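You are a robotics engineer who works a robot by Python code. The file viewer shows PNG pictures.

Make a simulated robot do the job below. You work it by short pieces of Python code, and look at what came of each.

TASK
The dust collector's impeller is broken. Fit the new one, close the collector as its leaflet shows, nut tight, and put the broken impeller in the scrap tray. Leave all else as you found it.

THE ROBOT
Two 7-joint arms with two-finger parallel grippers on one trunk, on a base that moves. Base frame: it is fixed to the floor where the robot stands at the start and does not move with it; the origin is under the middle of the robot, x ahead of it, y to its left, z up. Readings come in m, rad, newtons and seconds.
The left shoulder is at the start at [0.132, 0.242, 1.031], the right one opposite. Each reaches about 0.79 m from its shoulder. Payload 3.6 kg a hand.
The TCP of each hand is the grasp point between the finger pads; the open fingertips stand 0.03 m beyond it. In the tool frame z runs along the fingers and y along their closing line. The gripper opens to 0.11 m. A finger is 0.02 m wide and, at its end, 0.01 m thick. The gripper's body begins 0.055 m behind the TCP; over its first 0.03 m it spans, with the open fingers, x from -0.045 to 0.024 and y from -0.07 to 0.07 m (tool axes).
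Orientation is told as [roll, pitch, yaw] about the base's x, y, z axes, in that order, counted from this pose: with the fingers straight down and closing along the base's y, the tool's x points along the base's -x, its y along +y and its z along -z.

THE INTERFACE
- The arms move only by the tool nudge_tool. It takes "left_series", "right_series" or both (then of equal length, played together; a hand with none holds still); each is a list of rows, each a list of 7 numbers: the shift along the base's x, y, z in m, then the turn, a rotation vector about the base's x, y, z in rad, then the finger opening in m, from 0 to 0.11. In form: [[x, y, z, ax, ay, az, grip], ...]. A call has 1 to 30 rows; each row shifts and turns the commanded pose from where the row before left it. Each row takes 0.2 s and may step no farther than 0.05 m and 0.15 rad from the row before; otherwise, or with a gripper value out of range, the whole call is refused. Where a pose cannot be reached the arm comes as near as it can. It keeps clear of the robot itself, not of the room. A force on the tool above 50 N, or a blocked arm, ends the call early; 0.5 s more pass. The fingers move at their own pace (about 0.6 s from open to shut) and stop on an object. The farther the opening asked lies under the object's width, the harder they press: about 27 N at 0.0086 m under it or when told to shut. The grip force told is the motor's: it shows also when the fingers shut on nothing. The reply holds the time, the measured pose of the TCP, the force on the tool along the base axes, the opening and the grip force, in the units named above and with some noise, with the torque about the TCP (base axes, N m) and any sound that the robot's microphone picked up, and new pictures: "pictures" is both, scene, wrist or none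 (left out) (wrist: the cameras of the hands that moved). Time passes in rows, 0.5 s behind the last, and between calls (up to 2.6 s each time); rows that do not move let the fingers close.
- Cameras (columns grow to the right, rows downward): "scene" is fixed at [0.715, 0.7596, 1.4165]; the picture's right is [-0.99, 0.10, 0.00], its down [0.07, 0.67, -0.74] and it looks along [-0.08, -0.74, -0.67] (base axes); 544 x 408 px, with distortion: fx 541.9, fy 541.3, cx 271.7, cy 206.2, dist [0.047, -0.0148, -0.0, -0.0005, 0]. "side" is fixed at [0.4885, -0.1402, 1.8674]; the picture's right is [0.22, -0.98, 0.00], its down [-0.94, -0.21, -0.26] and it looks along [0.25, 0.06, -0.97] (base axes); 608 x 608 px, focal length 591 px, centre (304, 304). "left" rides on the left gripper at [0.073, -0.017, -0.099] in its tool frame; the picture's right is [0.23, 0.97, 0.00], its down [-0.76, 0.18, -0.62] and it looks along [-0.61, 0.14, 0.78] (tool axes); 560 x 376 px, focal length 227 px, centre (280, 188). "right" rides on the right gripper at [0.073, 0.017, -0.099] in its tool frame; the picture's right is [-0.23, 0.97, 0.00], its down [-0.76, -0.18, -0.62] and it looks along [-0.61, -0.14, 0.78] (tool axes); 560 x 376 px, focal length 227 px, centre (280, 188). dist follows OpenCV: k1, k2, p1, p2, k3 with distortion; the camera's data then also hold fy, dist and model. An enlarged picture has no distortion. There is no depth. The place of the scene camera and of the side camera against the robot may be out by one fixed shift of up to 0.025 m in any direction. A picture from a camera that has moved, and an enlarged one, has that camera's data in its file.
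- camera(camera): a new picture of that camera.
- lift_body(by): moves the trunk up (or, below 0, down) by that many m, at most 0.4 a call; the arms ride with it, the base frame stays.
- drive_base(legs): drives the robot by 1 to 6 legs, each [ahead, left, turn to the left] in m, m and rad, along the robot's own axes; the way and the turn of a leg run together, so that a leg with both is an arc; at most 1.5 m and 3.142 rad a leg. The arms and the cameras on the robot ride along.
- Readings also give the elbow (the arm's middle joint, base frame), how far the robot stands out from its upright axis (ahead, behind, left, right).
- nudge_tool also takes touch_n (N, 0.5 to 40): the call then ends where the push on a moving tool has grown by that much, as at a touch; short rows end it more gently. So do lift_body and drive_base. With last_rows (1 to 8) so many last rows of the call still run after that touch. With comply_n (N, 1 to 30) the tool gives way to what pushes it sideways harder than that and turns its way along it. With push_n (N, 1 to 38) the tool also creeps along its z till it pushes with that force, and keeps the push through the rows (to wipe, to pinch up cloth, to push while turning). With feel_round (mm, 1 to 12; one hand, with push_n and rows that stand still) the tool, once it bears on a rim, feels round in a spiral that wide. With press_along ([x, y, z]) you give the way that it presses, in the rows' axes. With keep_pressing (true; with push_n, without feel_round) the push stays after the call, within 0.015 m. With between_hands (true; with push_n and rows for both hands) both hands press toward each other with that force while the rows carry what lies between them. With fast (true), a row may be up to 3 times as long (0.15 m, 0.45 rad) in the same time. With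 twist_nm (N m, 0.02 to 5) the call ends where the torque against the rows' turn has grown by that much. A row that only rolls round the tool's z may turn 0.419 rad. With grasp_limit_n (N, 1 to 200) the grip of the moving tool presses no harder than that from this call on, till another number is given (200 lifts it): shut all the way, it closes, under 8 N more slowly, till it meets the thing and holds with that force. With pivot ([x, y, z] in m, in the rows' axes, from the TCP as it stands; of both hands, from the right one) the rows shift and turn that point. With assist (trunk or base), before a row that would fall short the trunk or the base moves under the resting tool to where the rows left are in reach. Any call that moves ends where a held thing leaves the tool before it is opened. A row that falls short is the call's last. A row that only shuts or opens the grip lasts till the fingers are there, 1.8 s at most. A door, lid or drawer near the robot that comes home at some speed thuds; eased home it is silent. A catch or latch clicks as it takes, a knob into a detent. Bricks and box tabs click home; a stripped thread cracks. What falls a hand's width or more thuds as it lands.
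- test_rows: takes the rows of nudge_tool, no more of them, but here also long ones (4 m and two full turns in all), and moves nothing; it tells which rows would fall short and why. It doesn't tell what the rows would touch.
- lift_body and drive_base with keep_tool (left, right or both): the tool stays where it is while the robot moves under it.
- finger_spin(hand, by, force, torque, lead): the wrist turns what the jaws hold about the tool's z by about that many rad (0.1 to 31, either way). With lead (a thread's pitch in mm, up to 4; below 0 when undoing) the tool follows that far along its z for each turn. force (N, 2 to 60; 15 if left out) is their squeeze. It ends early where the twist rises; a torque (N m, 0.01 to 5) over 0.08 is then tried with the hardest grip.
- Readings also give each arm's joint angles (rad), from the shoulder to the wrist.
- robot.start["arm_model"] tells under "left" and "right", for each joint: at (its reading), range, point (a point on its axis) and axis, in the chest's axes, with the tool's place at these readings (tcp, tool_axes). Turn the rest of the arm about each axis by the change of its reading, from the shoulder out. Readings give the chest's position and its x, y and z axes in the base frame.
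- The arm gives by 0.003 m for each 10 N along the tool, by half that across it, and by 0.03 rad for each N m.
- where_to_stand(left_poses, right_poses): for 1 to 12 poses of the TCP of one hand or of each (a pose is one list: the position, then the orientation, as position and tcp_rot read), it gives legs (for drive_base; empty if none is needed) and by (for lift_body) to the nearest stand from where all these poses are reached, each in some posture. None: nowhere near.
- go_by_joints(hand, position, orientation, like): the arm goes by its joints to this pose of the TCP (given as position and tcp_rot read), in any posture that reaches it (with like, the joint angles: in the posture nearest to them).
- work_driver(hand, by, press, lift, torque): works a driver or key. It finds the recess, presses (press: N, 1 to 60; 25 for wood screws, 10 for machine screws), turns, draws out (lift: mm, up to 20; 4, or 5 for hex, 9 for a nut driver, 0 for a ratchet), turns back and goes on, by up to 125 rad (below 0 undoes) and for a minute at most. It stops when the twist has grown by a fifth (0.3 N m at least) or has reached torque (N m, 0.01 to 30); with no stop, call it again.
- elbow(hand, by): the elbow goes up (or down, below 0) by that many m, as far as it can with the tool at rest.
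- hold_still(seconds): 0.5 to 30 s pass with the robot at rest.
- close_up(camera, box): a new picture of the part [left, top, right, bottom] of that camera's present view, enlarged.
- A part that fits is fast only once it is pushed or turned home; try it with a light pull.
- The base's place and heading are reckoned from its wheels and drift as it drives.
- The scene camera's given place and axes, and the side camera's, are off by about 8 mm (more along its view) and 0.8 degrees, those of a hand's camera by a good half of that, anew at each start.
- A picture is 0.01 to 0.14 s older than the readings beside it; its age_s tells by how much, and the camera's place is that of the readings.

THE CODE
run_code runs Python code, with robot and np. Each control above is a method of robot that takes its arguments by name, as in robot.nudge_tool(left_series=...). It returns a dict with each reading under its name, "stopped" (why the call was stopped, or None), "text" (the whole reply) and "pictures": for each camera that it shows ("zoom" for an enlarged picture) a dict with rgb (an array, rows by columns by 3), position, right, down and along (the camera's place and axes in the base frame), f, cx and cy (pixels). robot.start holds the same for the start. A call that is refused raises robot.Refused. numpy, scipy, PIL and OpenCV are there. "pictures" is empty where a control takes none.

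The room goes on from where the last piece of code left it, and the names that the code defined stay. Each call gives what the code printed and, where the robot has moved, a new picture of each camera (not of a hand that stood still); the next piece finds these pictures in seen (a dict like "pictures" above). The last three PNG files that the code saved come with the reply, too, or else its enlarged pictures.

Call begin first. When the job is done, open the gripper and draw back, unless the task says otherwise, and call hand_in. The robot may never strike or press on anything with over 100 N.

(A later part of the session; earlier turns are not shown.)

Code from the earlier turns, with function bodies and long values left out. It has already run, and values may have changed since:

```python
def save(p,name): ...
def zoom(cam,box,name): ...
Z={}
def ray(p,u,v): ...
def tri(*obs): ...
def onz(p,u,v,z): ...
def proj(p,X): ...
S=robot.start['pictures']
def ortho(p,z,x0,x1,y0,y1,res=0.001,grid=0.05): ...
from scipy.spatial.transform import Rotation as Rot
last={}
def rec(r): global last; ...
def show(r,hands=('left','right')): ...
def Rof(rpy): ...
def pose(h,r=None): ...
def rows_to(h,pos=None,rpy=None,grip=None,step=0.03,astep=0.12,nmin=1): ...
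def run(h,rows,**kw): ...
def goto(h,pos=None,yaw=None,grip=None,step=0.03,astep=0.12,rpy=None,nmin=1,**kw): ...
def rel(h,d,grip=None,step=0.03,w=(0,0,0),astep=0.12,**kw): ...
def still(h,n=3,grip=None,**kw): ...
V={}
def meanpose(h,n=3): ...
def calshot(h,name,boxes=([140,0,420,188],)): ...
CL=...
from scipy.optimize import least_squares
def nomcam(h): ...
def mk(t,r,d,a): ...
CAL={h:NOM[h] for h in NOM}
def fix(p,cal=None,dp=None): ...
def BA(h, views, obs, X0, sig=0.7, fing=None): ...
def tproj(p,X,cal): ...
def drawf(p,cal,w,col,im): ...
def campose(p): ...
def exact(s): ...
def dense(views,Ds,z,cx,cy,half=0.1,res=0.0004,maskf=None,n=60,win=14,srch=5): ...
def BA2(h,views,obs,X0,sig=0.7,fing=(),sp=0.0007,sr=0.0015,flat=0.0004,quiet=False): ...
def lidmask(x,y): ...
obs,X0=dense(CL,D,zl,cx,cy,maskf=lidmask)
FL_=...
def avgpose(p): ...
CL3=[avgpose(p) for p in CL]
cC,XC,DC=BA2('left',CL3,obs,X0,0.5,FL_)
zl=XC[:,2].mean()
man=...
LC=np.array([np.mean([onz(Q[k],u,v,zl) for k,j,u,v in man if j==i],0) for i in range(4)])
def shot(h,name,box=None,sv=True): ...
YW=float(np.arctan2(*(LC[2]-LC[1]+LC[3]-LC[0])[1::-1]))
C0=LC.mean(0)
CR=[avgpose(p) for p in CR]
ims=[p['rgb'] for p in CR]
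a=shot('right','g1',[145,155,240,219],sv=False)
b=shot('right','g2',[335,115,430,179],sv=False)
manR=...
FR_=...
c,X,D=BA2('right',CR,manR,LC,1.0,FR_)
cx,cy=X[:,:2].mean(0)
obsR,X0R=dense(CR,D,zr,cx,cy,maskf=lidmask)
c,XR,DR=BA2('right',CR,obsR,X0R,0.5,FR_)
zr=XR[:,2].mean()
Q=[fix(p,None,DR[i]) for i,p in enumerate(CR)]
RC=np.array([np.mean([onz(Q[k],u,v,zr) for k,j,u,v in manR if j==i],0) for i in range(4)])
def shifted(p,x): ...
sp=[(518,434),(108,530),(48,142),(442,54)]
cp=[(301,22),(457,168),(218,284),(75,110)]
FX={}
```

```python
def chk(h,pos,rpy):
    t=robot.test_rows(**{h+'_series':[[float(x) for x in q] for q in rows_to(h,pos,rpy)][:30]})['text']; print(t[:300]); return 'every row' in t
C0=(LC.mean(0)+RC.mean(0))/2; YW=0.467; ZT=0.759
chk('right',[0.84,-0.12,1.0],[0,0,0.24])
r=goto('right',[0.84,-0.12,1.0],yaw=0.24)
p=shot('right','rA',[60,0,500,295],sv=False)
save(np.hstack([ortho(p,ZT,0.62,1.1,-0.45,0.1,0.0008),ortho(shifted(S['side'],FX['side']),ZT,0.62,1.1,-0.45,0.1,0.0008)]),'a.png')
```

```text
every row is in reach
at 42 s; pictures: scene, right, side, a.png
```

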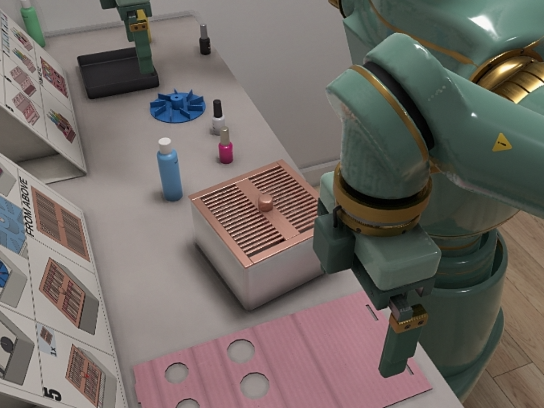

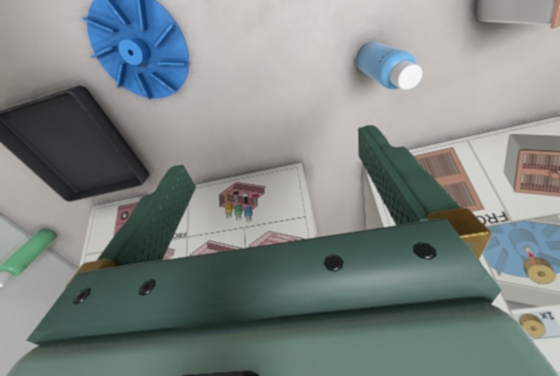

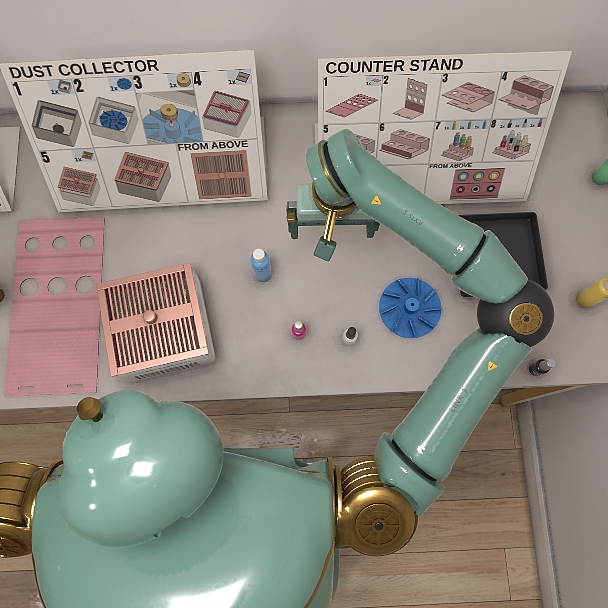

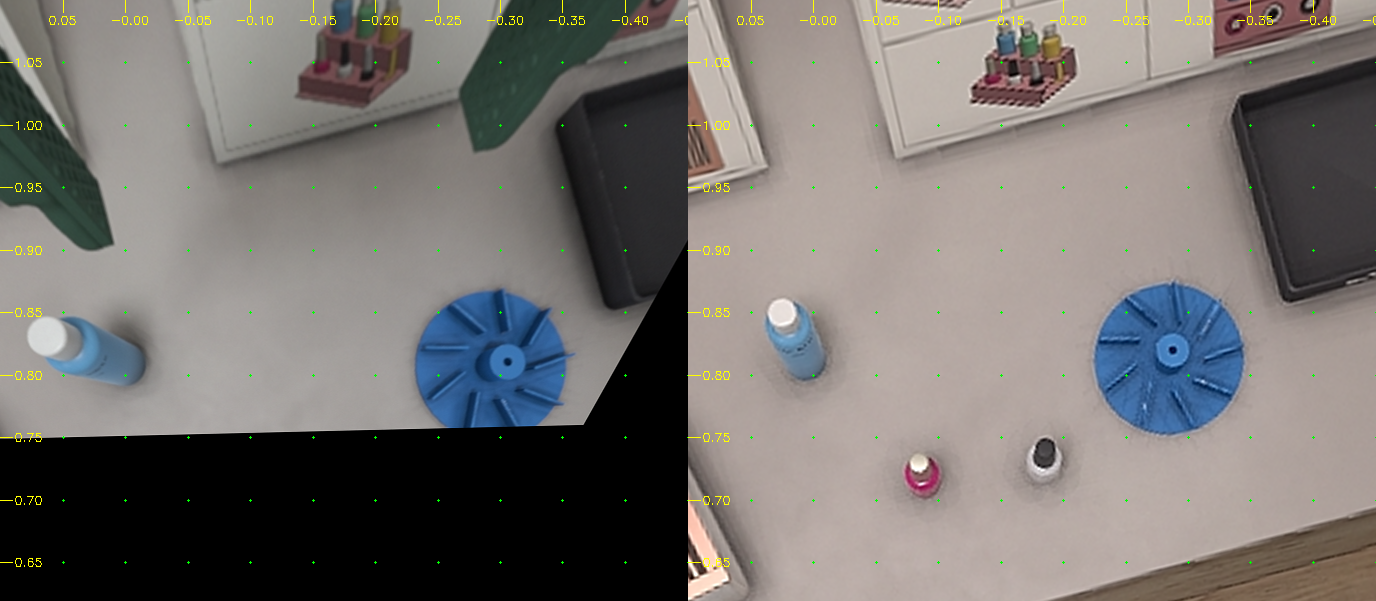

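```python
r=goto('right',[C0[0],C0[1],0.99],yaw=YW,grip=0.045)
r=goto('right',[C0[0],C0[1],0.915],yaw=YW)
r=still('right',2); show(r,['right'])
r=rel('right',[0,0,-0.03],step=0.002,touch_n=3)
show(r,['right'])
r=still('right',3); show(r,['right'])
p=shot('right','k',[180,90,380,224])
```

```text
t 46.2 stopped None
right pos [0.6567 0.1582 0.9131] rot [-0.006, 0.001, 0.469] F [-0.1, 0.0, -0.1] T [0.02, -0.02, 0.03] w 0.0447 gf 0.2
STOPPED: stopped in row 13 (right hand): the force on the tool changed by as much as was asked; the commanded pose now lies on the row's line, as far along as the tool got
t 49.4 stopped stopped in row 13 (right hand): the force on the tool changed by as much as was asked; the commanded pose now lies on the row's line, as far along as the tool got
right pos [0.6575 0.158  0.8916] rot [-0.006, 0.001, 0.469] F [0.1, 0.1, 0.5] T [0.0, 0.0, 0.03] w 0.0447 gf 0.1
t 50.0 stopped None
right pos [0.6571 0.1584 0.8913] rot [-0.006, 0.001, 0.468] F [0.3, -0.3, 1.0] T [0.04, -0.05, -0.03] w 0.0444 gf 0.2
at 50 s; pictures: scene, right, side, k.png
```

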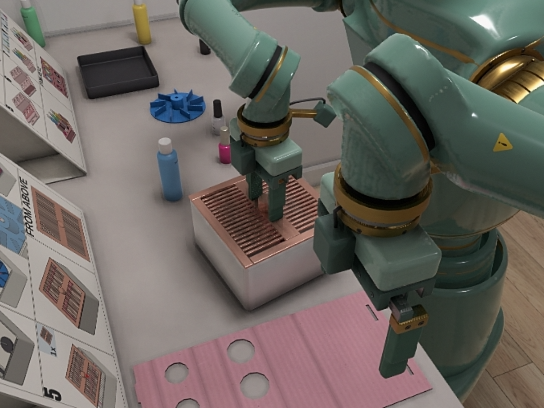

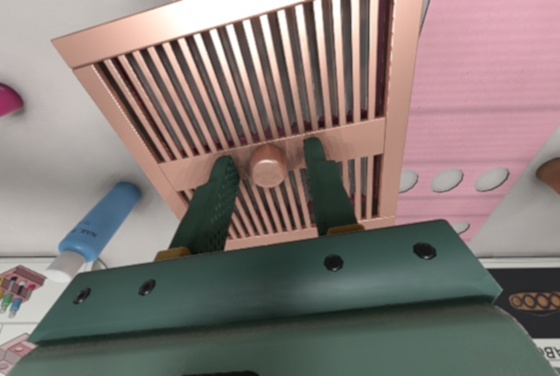

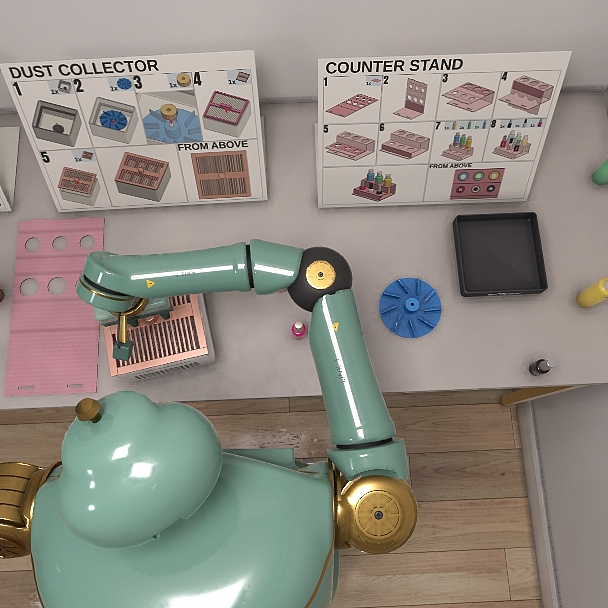

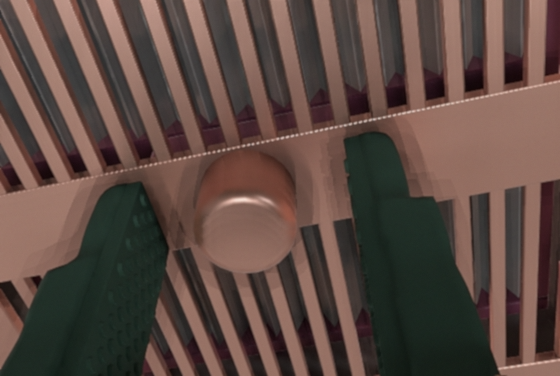

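```python
r=run('right',[[0,0,0.0015,0.004,0,0,0.045]])
r=still('right',1,grip=0.0,grasp_limit_n=25); r=still('right',3); show(r,['right'])
GRILLE_POSE=(np.array(r['right_position']),np.array(r['right_tcp_rot']))
p=shot('right','grille_in',[20,0,460,295],sv=False)
r=rel('right',[0,0,0.012],step=0.002,touch_n=10); r=still('right',3); show(r,['right'])
q=zoom('scene',[175,150,365,320],'a.png')
```

```text
t 52.0 stopped None
right pos [0.6587 0.1591 0.8931] rot [0.004, -0.002, 0.467] F [-0.1, -0.7, 0.7] T [0.02, -0.01, -0.01] w 0.0212 gf 27.4
t 54.2 stopped None
right pos [0.6564 0.1584 0.9051] rot [0.002, -0.002, 0.467] F [-0.1, -0.8, -2.0] T [-0.02, 0.0, -0.01] w 0.0212 gf 27.4
at 54 s; pictures: scene, right, side, a.png
```

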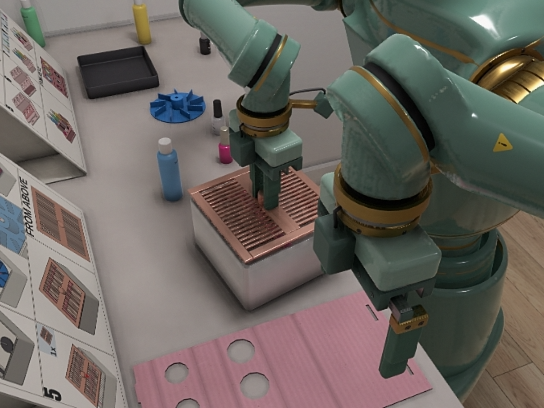

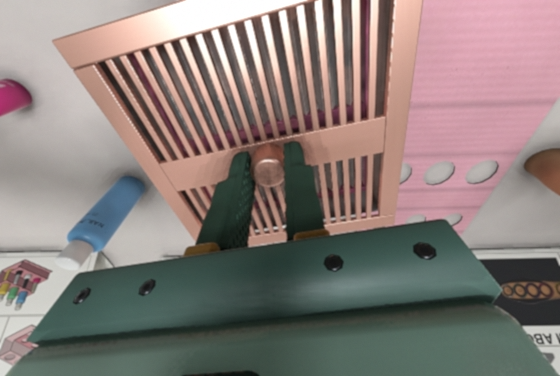

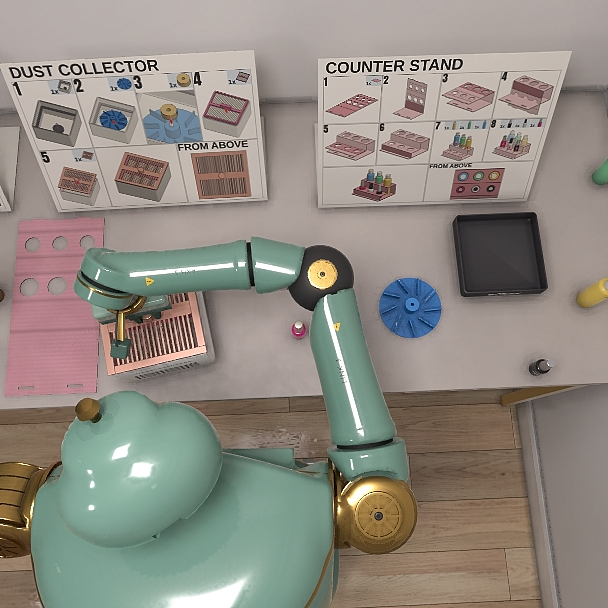

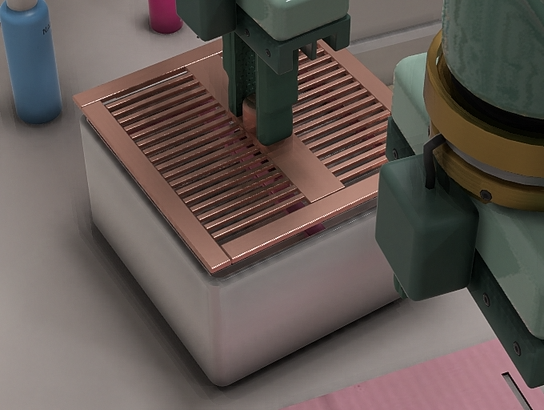

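```python
r=rel('right',[0,0,0.075],step=0.012)
r=goto('right',[0.866,-0.12,0.98],yaw=0.1,step=0.02,astep=0.06)
r=goto('right',[0.866,-0.12,0.925],yaw=0.1,step=0.015)
show(r,['right'])
```

```text
t 61.6 stopped None
right pos [ 0.8655 -0.1204  0.9255] rot [-0.001, 0.006, 0.103] F [0.8, 0.9, -1.7] T [0.0, -0.02, 0.03] w 0.0212 gf 27.1
at 62 s; pictures: scene, right, side
```

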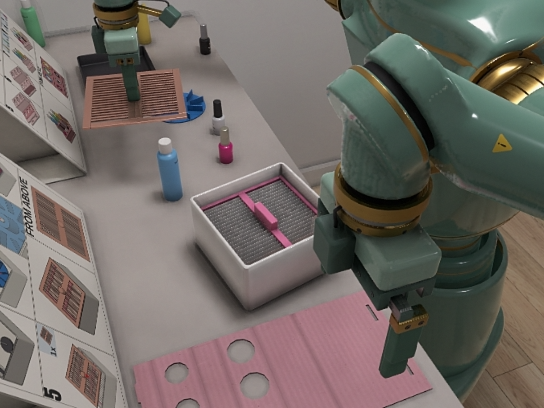

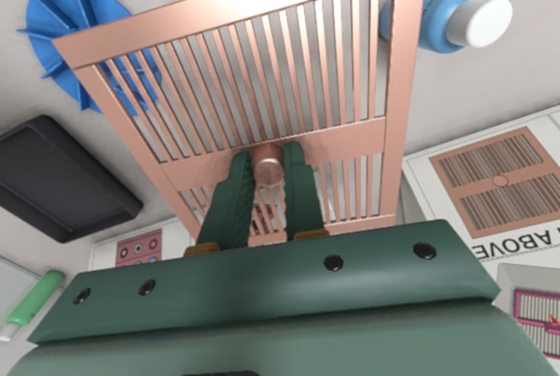

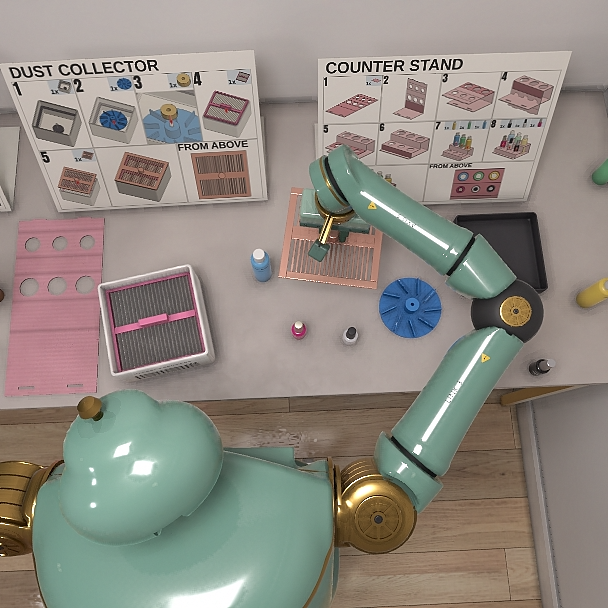

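```python
r=rel('right',[0,0,-0.11],step=0.012,touch_n=4); show(r,['right'])
if not r['stopped']:
    r=rel('right',[0,0,-0.03],step=0.002,touch_n=3); show(r,['right'])
r=still('right',3); show(r,['right'])
GRILLE_PARK=(np.array(r['right_position']),np.array(r['right_tcp_rot']))
```

```text
t 66.4 stopped None
right pos [ 0.8633 -0.12    0.8157] rot [-0.001, 0.006, 0.103] F [0.4, 0.2, -1.3] T [0.01, 0.01, 0.0] w 0.0212 gf 27.6
STOPPED: stopped in row 10 (right hand): the force on the tool changed by as much as was asked; the commanded pose now lies on the row's line, as far along as the tool got
t 69.0 stopped stopped in row 10 (right hand): the force on the tool changed by as much as was asked; the commanded pose now lies on the row's line, as far along as the tool got
right pos [ 0.8649 -0.1199  0.7997] rot [0.001, 0.005, 0.103] F [0.7, -0.1, -1.3] T [0.05, 0.04, 0.02] w 0.0212 gf 27.3
t 69.6 stopped None
right pos [ 0.865  -0.1198  0.7997] rot [0.001, 0.005, 0.103] F [0.1, -0.3, -0.9] T [0.05, -0.02, 0.0] w 0.0212 gf 27.1
at 70 s; pictures: scene, right, side
```

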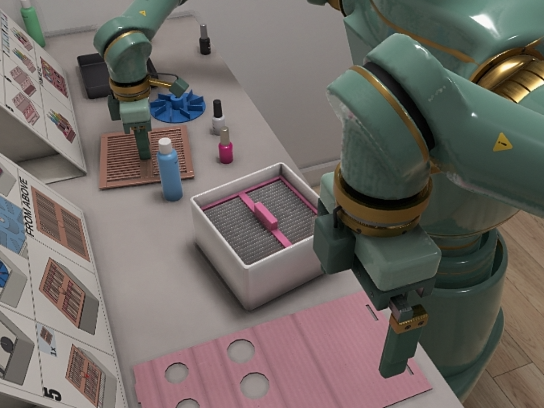

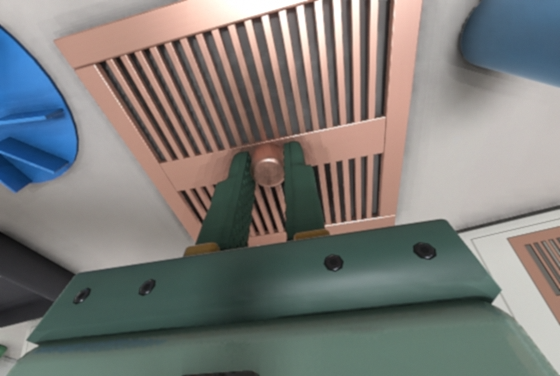

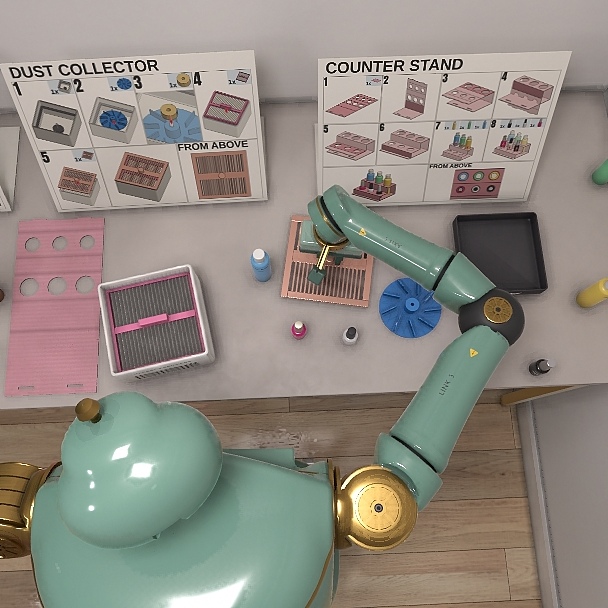

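```python
r=rel('right',[0,0,-0.0006]); r=still('right',2); show(r,['right'])
r=still('right',1,grip=0.045); r=still('right',2)
p=shot('right','grille_park',[20,0,460,295],sv=False)
r=rel('right',[0,0,0.17],step=0.02)
r=goto('right',[0.79,-0.25,0.98],yaw=0.24)
r=goto('left',[0.655,0.175,0.97],yaw=YW-0.3)
r=still('left',2); a=shot('left','fa',[120,0,440,215])
print(last['left_joint angles'])
r=goto('left',[0.655,0.175,0.97],yaw=YW-np.pi/2)
r=still('left',2); b=shot('left','fb',[120,0,440,215])
print(last['left_joint angles'])
```

```text
t 70.7 stopped None
right pos [ 0.8632 -0.1187  0.8002] rot [0.001, 0.005, 0.103] F [-0.4, -0.4, -0.5] T [0.02, -0.03, -0.01] w 0.0212 gf 27.0
pos err [0.0021 0.002  0.0029] t: 75.8
left_position: [0.5987, 0.4515, 1.019]
left_tcp_rot: [0.001, -0.001, 0.24]
left_force: [-0.3, -0.1, 0.2]
left_ft_torque: [-0.01, -0.04, 0.0]
left_grip_width: 0.11
left_finger_force: 0.1
left_joint angles: [-0.246, 1.84, 0.993, 1.885, 2.836, -2.4, 1.477]
left_elbow: [0.3338, 0.513, 1.113]
rig
[-0.539, 2.512, 1.21, 2.112, 2.604, -1.648, 1.751]
[-0.836, 2.468, 1.52, 2.107, 2.59, -1.929, 0.707]
at 83 s; pictures: scene, right, left, side, fa.png, fb.png
```

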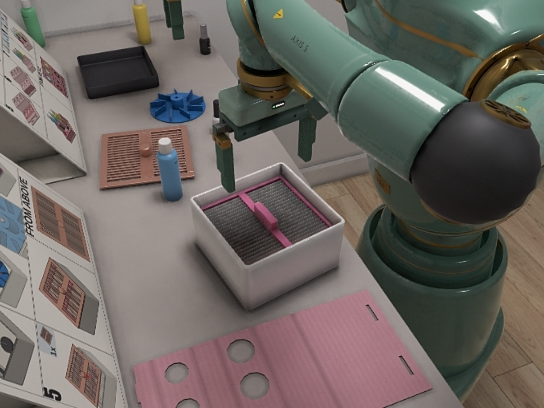

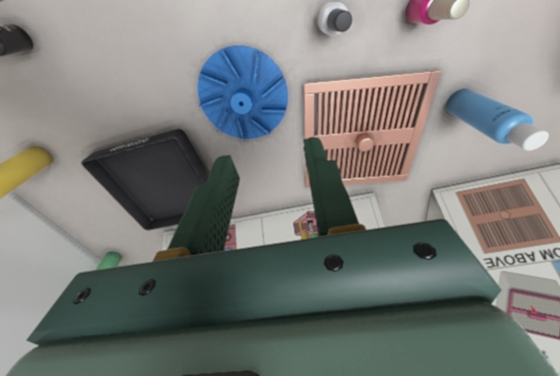

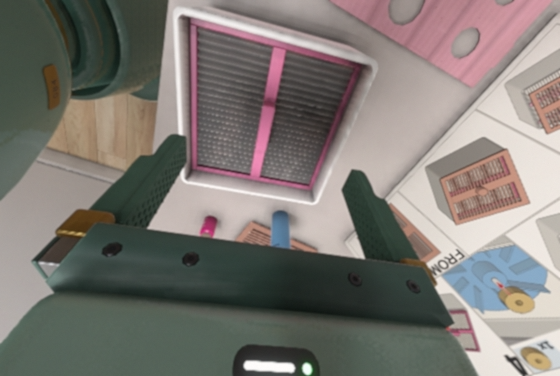

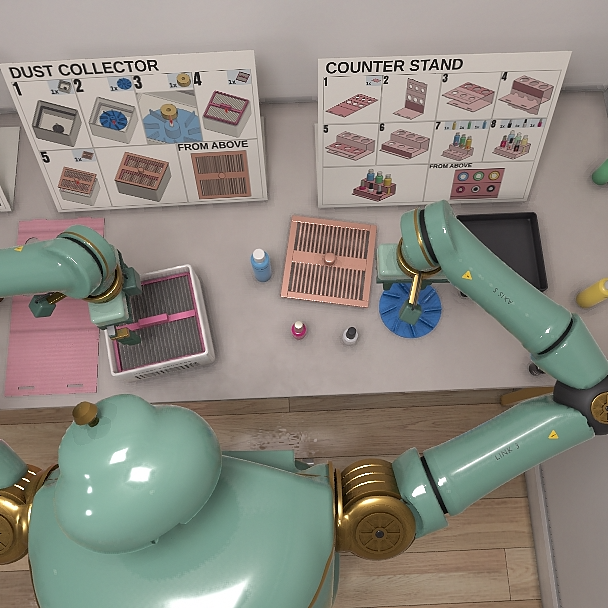

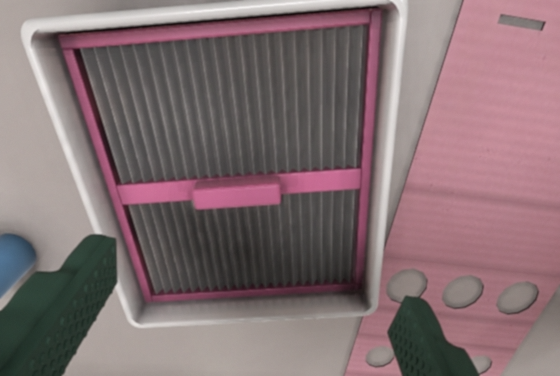

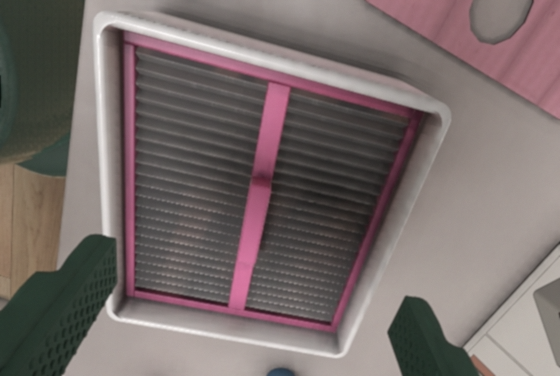

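```python
a,b=V['fa'],V['fb']
FC=[]
for s,t in [((58,36),(124,297)),((381,7),(124,31)),((366,291),(421,111)),((146,302),(335,333))]:
    X,e=tri((a,*s),(b,*t)); print(X,e); FC.append(X)
FC=np.array(FC); print(FC.mean(0),[np.linalg.norm(FC[i]-FC[i-1]) for i in range(4)],np.arctan2(*(FC[2]-FC[1]+FC[3]-FC[0])[1::-1]))
print(tri((a,280,196),(b,260,186)),tri((a,195,201),(b,246,265)))
s1=zoom('scene',[235,185,305,245],'a.png'); s2=zoom('side',[120,290,190,350],'b.png')
c=shot('left','fc',[235,85,305,165])
```

```text
[0.6226 0.0596 0.8453] [0.0003, 0.0003]
[0.5554 0.1915 0.8372] [0.0008, 0.0008]
[0.685  0.2582 0.851 ] [0.0004, 0.0004]
[0.7586 0.1255 0.8401] [0.0003, 0.0003]
[0.6554 0.1587 0.8434] [np.float64(0.15127122686126288), np.float64(0.148276319193053), np.float64(0.14645190288884483), np.float64(0.1521834940629588)] 0.4634012629916421
(array([0.6463, 0.1805, 0.8571]), [0.0004, 0.0004]) (array([0.6677, 0.1385, 0.8581]), [0.0007, 0.0007])
at 83 s; pictures: a.png, b.png, fc.png
```

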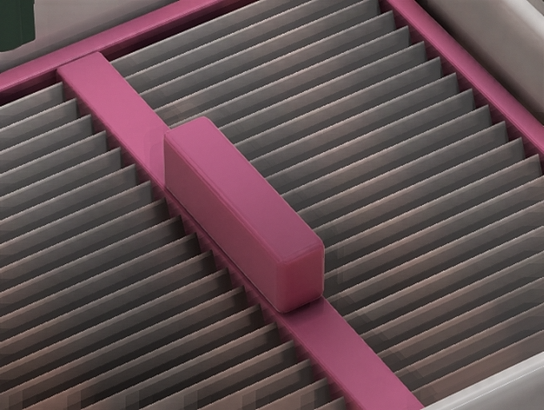

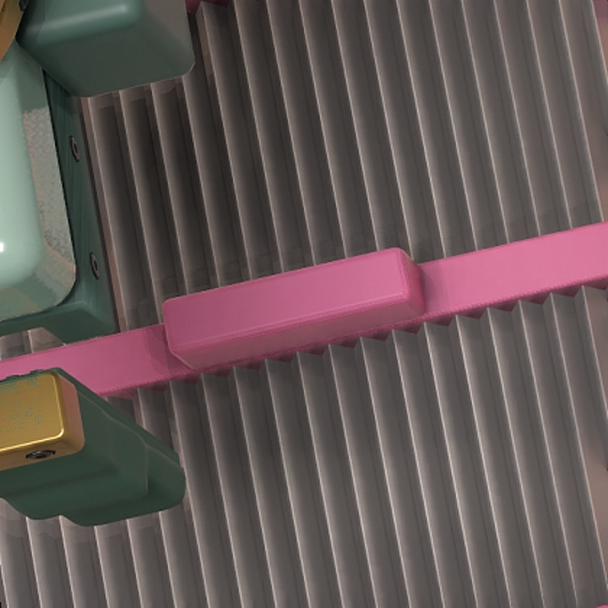

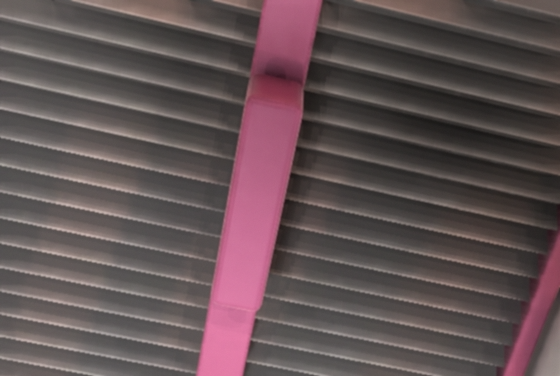

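```python
sc=lambda p:shifted(p,FX['scene']); sd=lambda p:shifted(p,FX['side'])
for s,t in [((166,300),(282,260)),((400,248),(165,130)),((411,290),(208,117)),((172,342),(325,243))]:
    print(tri((sd(s2),*s),(sc(s1),*t)))
print('foot',tri((sd(s2),192,368),(sc(s1),323,296)))
r=goto('left',[0.657,0.1585,0.91],yaw=YW-np.pi/2,grip=0.03,step=0.015)
r=still('left',2); show(r,['left'])
c=shot('left','fc',[180,70,380,204])
for z in (0.852,0.856):
    print(z,onz(a,280,196,z),onz(a,195,201,z),onz(b,260,186,z),onz(b,246,265,z))
```

```text
(array([0.6529, 0.1814, 0.8504]), [0.0002, 0.0002])
(array([0.6741, 0.1389, 0.8509]), [0.0003, 0.0003])
(array([0.6653, 0.1346, 0.8503]), [0.0008, 0.0008])
(array([0.6441, 0.1776, 0.851 ]), [0.0005, 0.0005])
foot (array([0.6434, 0.1772, 0.8345]), [0.0003, 0.0003])
t 84.6 stopped None
left pos [0.657  0.1588 0.9098] rot [-0.001, -0.001, -1.109] F [0.8, -0.3, 0.0] T [-0.01, 0.0, 0.02] w 0.03 gf 0.0
0.852 [0.6483 0.1812 0.852 ] [0.6695 0.1384 0.852 ] [0.6468 0.1792 0.852 ] [0.6701 0.1351 0.852 ]
0.856 [0.647  0.1806 0.856 ] [0.6678 0.1386 0.856 ] [0.6461 0.1804 0.856 ] [0.6689 0.1371 0.856 ]
at 85 s; pictures: scene, left, side, fc.png
```

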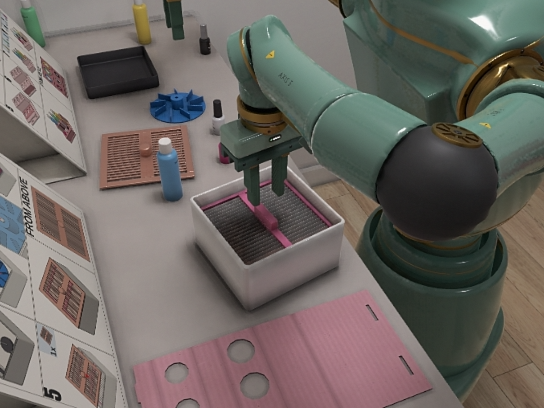

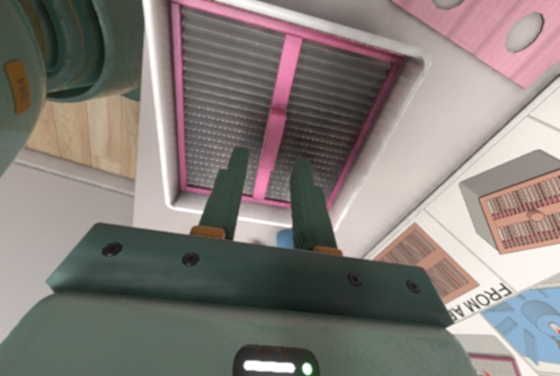

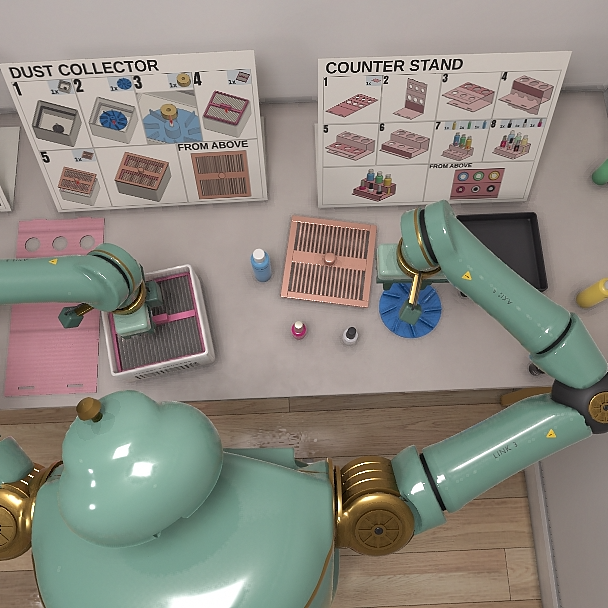

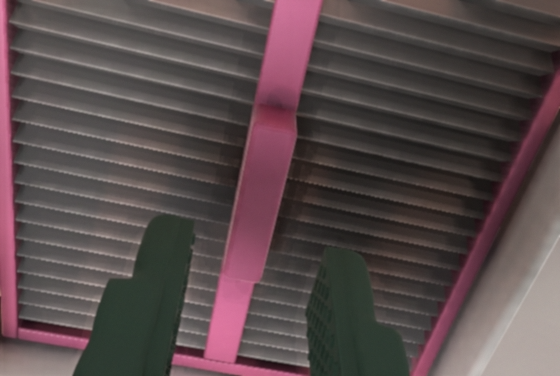

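```python
r=goto('left',[0.6583,0.1583,0.868],yaw=YW-np.pi/2,step=0.004,touch_n=3)
r=still('left',2); show(r,['left'])
c=shot('left','fc',[180,90,380,224])
r=still('left',1,grip=0.0,grasp_limit_n=20); r=still('left',3); show(r,['left'])
FILTER_POSE=(np.array(r['left_position']),np.array(r['left_tcp_rot']))
p=shot('left','filter_in',[60,0,500,295],sv=False)
r=rel('left',[0,0,0.016],step=0.002,touch_n=6); r=still('left',3); show(r,['left'])
q=zoom('scene',[175,150,365,320],'a.png')
```

```text
t 87.9 stopped None
left pos [0.6584 0.1582 0.868 ] rot [0.0, 0.004, -1.103] F [0.1, -0.6, -0.6] T [0.01, 0.02, 0.01] w 0.03 gf 0.1
t 89.7 stopped None
left pos [0.6582 0.1585 0.8681] rot [-0.002, 0.004, -1.105] F [-0.2, -1.0, 1.3] T [0.0, -0.04, -0.02] w 0.0114 gf 17.6
t 92.5 stopped None
left pos [0.658  0.158  0.8845] rot [0.0, -0.001, -1.102] F [-1.3, -0.1, -0.9] T [0.0, 0.11, -0.12] w 0.0114 gf 17.0
at 93 s; pictures: scene, left, side, fc.png, a.png
```

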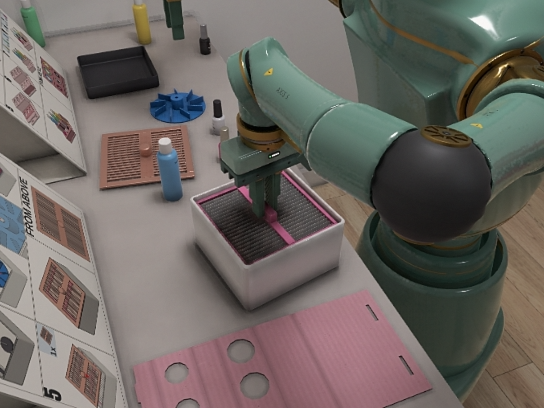

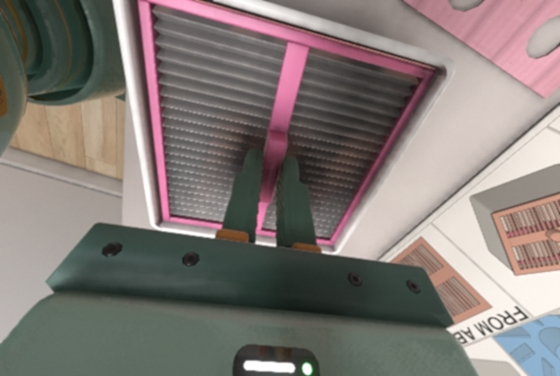

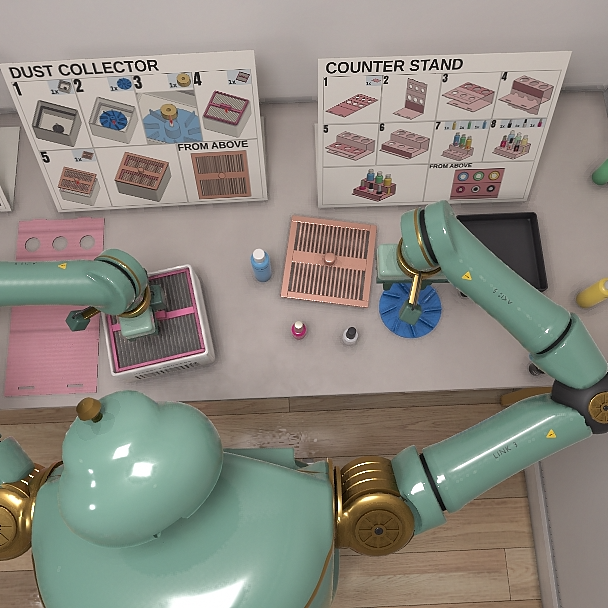

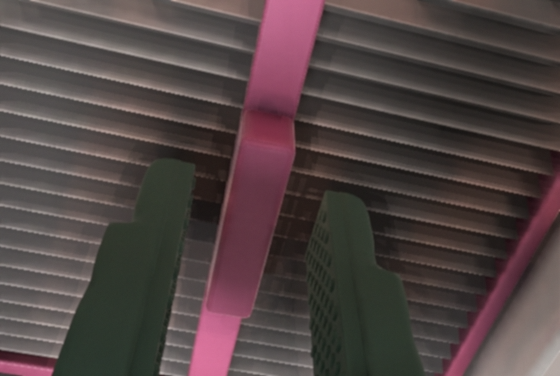

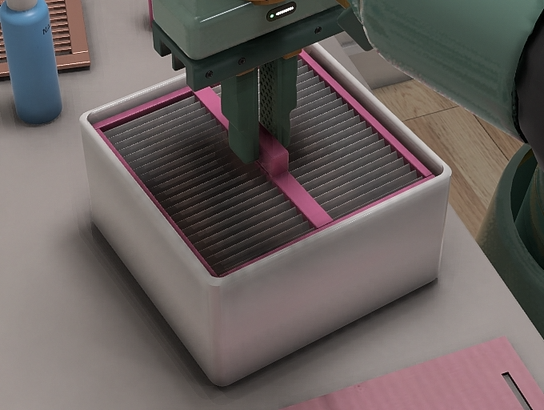

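```python
for i in range(3):
    r=rel('left',[0,0,0.01],step=0.002,touch_n=5); r=still('left',3); show(r,['left'])
r=rel('left',[0,0,0.03],step=0.006,touch_n=5); r=still('left',3); show(r,['left'])
q=zoom('scene',[175,150,365,320],'a.png')
p=shot('left','filter_up',[60,0,500,295],sv=False)
save(ortho(sd(S['side']),ZT,0.42,0.9,0.0,0.6,0.0008),'b.png')
```

```text
t 94.7 stopped None
left pos [0.6569 0.1586 0.8961] rot [0.001, 0.002, -1.098] F [-1.5, -0.5, -1.4] T [-0.01, 0.07, -0.05] w 0.0114 gf 17.1
t 96.8 stopped None
left pos [0.659  0.1593 0.9052] rot [0.002, 0.0, -1.097] F [0.1, 0.4, -0.8] T [0.0, 0.01, -0.01] w 0.0114 gf 17.4
t 98.9 stopped None
left pos [0.6589 0.1589 0.9147] rot [0.002, 0.0, -1.097] F [0.4, 0.2, -1.1] T [0.01, 0.0, -0.01] w 0.0114 gf 17.1
t 101.3 stopped None
left pos [0.6576 0.1577 0.9447] rot [0.001, 0.0, -1.097] F [-0.6, 0.2, -1.2] T [-0.02, 0.03, -0.04] w 0.0114 gf 17.3
at 101 s; pictures: scene, left, side, a.png, b.png
```

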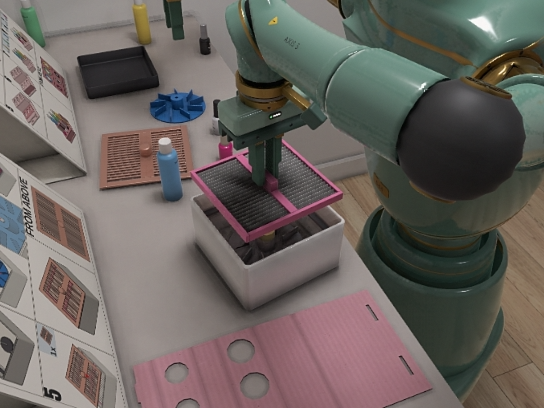

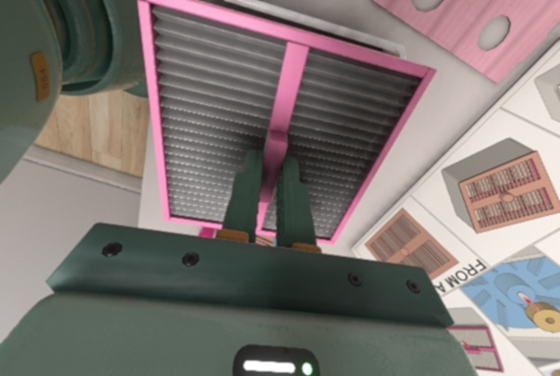

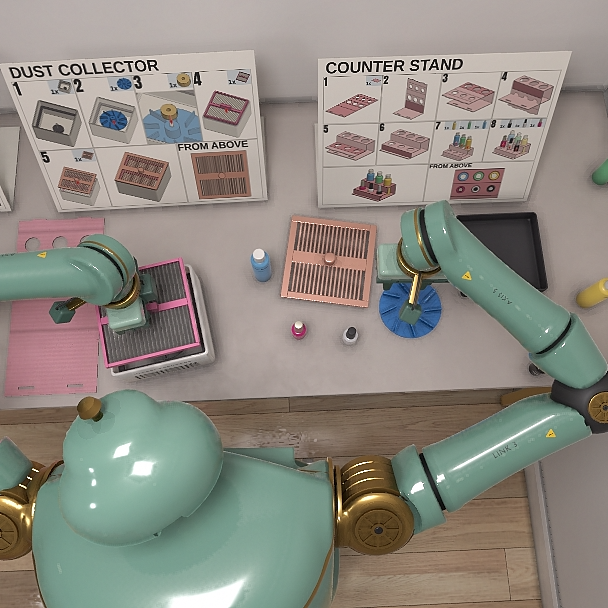

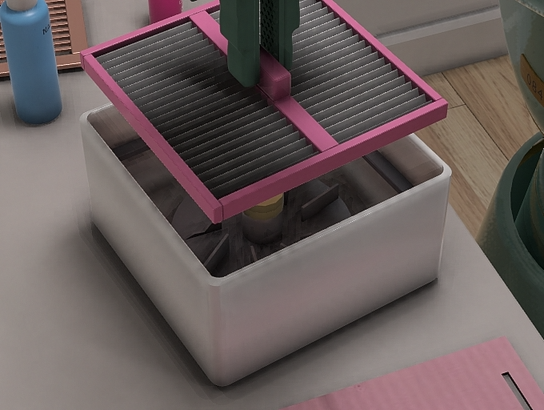

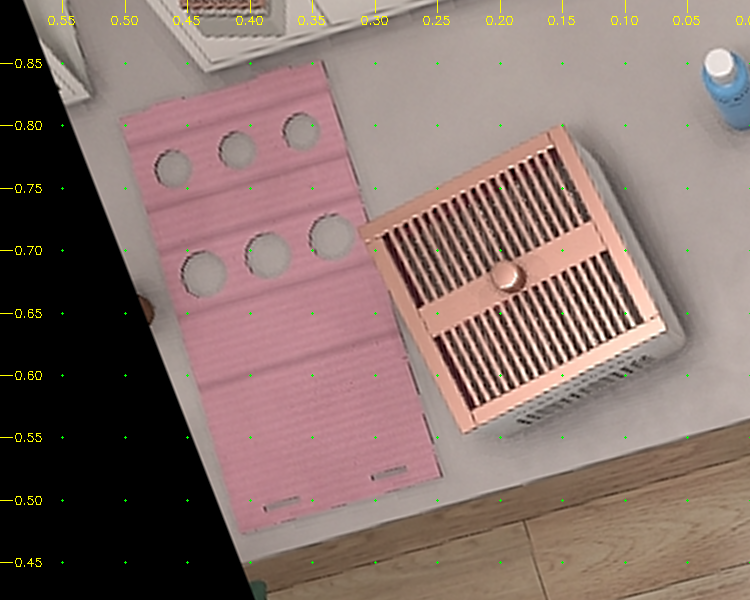

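```python
FY=0.27-np.pi/2
if chk('left',[0.588,0.353,0.945],[0,0,FY]):
    r=goto('left',[0.588,0.353,0.945],yaw=FY,step=0.015,astep=0.05)
    r=rel('left',[0,0,-0.12],step=0.012,touch_n=4); show(r,['left'])
    if not r['stopped']:
        r=rel('left',[0,0,-0.03],step=0.002,touch_n=2.5); show(r,['left'])
    r=still('left',3); show(r,['left'])
```

```text
every row is in reach
t 109.9 stopped None
left pos [0.5891 0.3535 0.8247] rot [0.005, 0.006, -1.301] F [-0.2, -0.6, -0.9] T [0.01, 0.01, 0.01] w 0.0114 gf 17.3
STOPPED: stopped in row 10 (left hand): the force on the tool changed by as much as was asked; the commanded pose now lies on the row's line, as far along as the tool got
t 112.3 stopped stopped in row 10 (left hand): the force on the tool changed by as much as was asked; the commanded pose now lies on the row's line, as far along as the tool got
left pos [0.5882 0.3515 0.8102] rot [0.002, 0.006, -1.303] F [-0.1, -0.8, 0.6] T [-0.03, 0.0, -0.01] w 0.0114 gf 17.4
t 113.0 stopped None
left pos [0.5884 0.3516 0.8102] rot [0.002, 0.006, -1.303] F [0.2, -1.1, -1.2] T [0.01, -0.04, 0.01] w 0.0114 gf 17.0
at 113 s; pictures: scene, left, side
```

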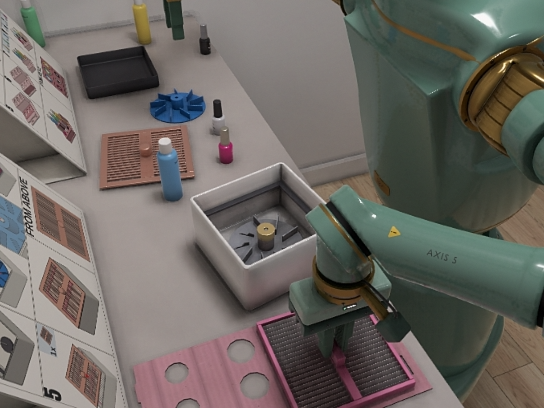

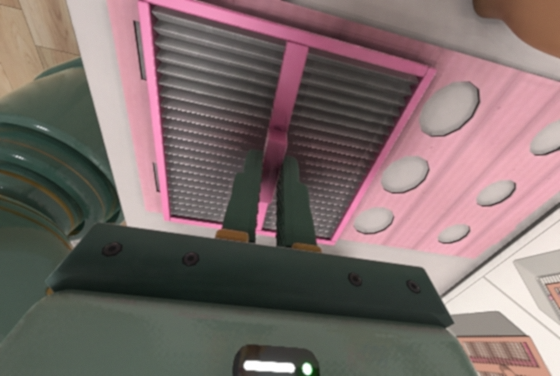

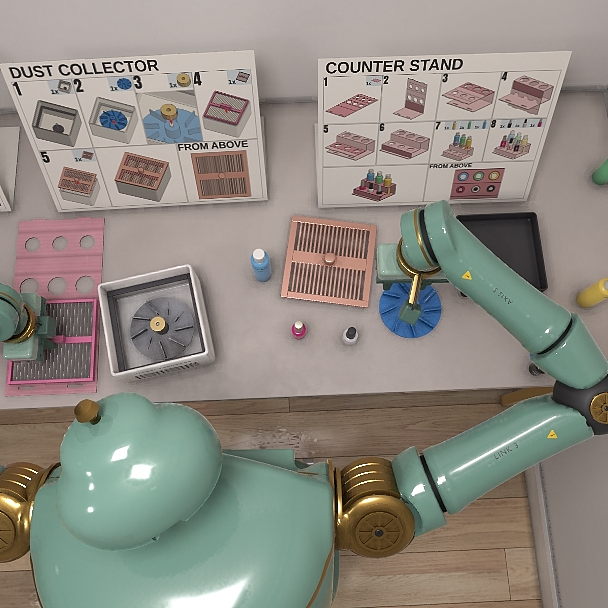

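```python
r=rel('left',[0,0,-0.0006]); r=still('left',2); show(r,['left'])
FILTER_PARK=(np.array(r['left_position']),np.array(r['left_tcp_rot']))
r=still('left',1,grip=0.03); r=still('left',2)
p=shot('left','filter_park',[60,0,500,295],sv=False)
r=rel('left',[0,0,0.13],step=0.02)
s1=zoom('scene',[215,185,325,275],'a.png'); s2=zoom('side',[95,260,215,380],'b.png')
Z['in_scene'],Z['in_side']=s1,s2
r=goto('left',[0.67,0.165,0.93],yaw=YW-0.3,grip=0.05)
r=still('left',2); a=shot('left','na',[170,10,390,158])
print(last['left_joint angles'])
```

```text
t 114.1 stopped None
left pos [0.5882 0.3518 0.8099] rot [0.001, 0.003, -1.304] F [-1.2, 0.2, 2.2] T [-0.06, 0.0, 0.02] w 0.0114 gf 17.8
[-0.681, 2.557, 1.197, 2.091, 2.443, -1.571, 1.754]
at 121 s; pictures: scene, left, side, a.png, b.png, na.png
```

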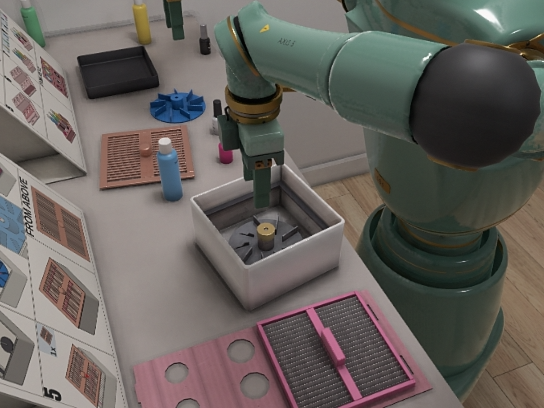

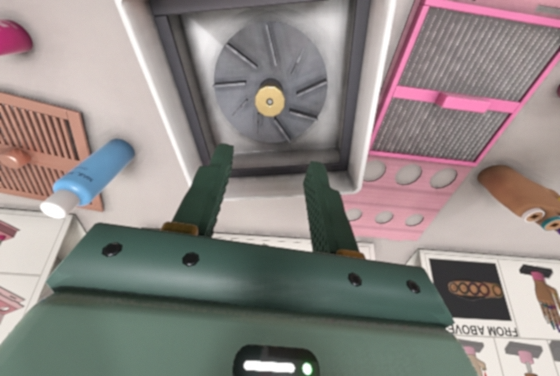

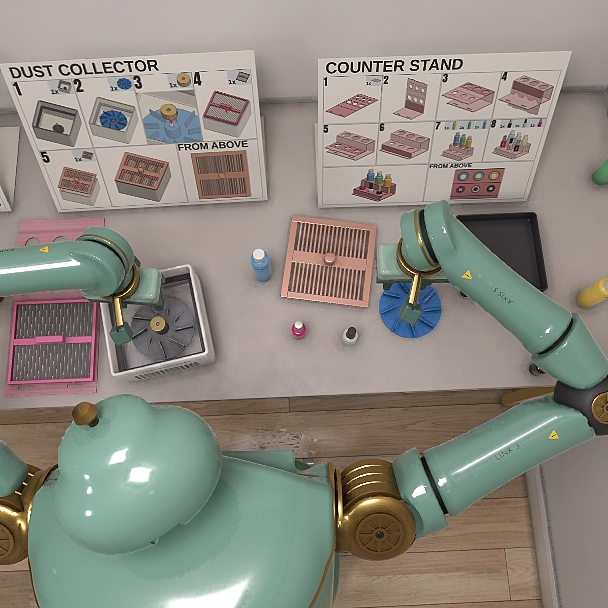

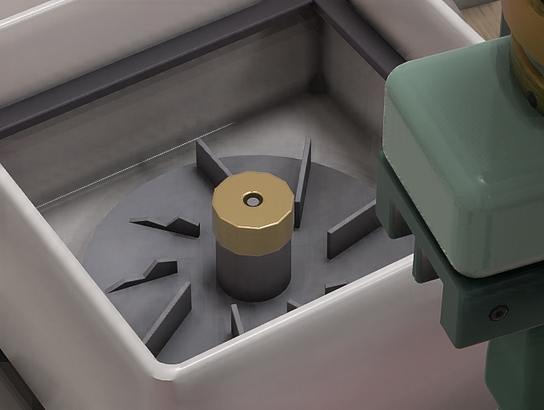

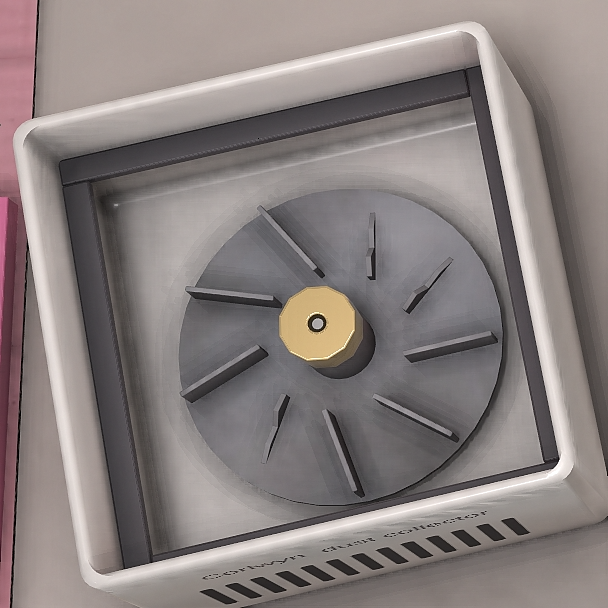

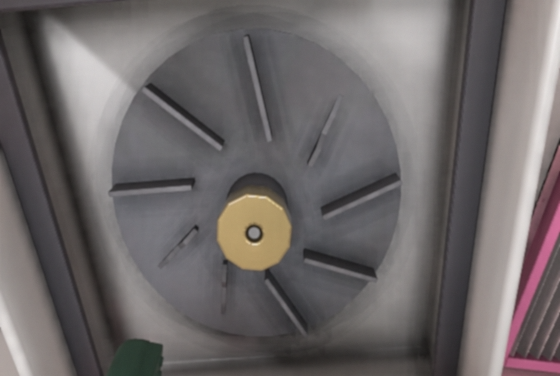

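```python
a=shot('left','na',[235,65,305,135],sv=False)
r=goto('left',[0.658,0.158,0.905],yaw=YW-np.pi/2); r=still('left',2); b=shot('left','nb',[230,80,310,150],sv=False); print(last['left_joint angles'])
if chk('left',[0.658,0.158,0.905],[0,0,YW-2.6]):
    r=goto('left',[0.658,0.158,0.905],yaw=YW-2.6); r=still('left',2); c=shot('left','nc',[230,80,310,150],sv=False); print(last['left_joint angles'])
save(np.vstack([np.hstack([a['rgb'],b['rgb']]),np.hstack([c['rgb'],c['rgb']*0])]),'a.png')
print(tri((sd(s2),317,323.5),(sc(s1),253.5,201)))
```

```text
pos err [ 0.0025 -0.0003  0.0018] t: 123.4
left_position: [0.6555, 0.1583, 0.9032]
left_tcp_rot: [0.0, 0.001, -1.102]
left_force: [-1.7, 0.6, -0.8]
left_ft_torque: [-0.01, -0.14, 0.0]
left_grip_width: 0.0504
left_finger_force: 0.2
left_joint angles: [-0.899, 2.519, 1.398, 2.162, 2.368, -1.737, 0.691]
left_elbow: [0.5439, 0.4256, 1.1
[-0.89, 2.517, 1.401, 2.168, 2.372, -1.738, 0.693]
every row is in reach
[-0.949, 2.524, 1.433, 2.161, 2.354, -1.772, -0.311]
(array([0.6588, 0.1583, 0.8156]), [0.0001, 0.0001])
at 127 s; pictures: scene, left, side, a.png
```

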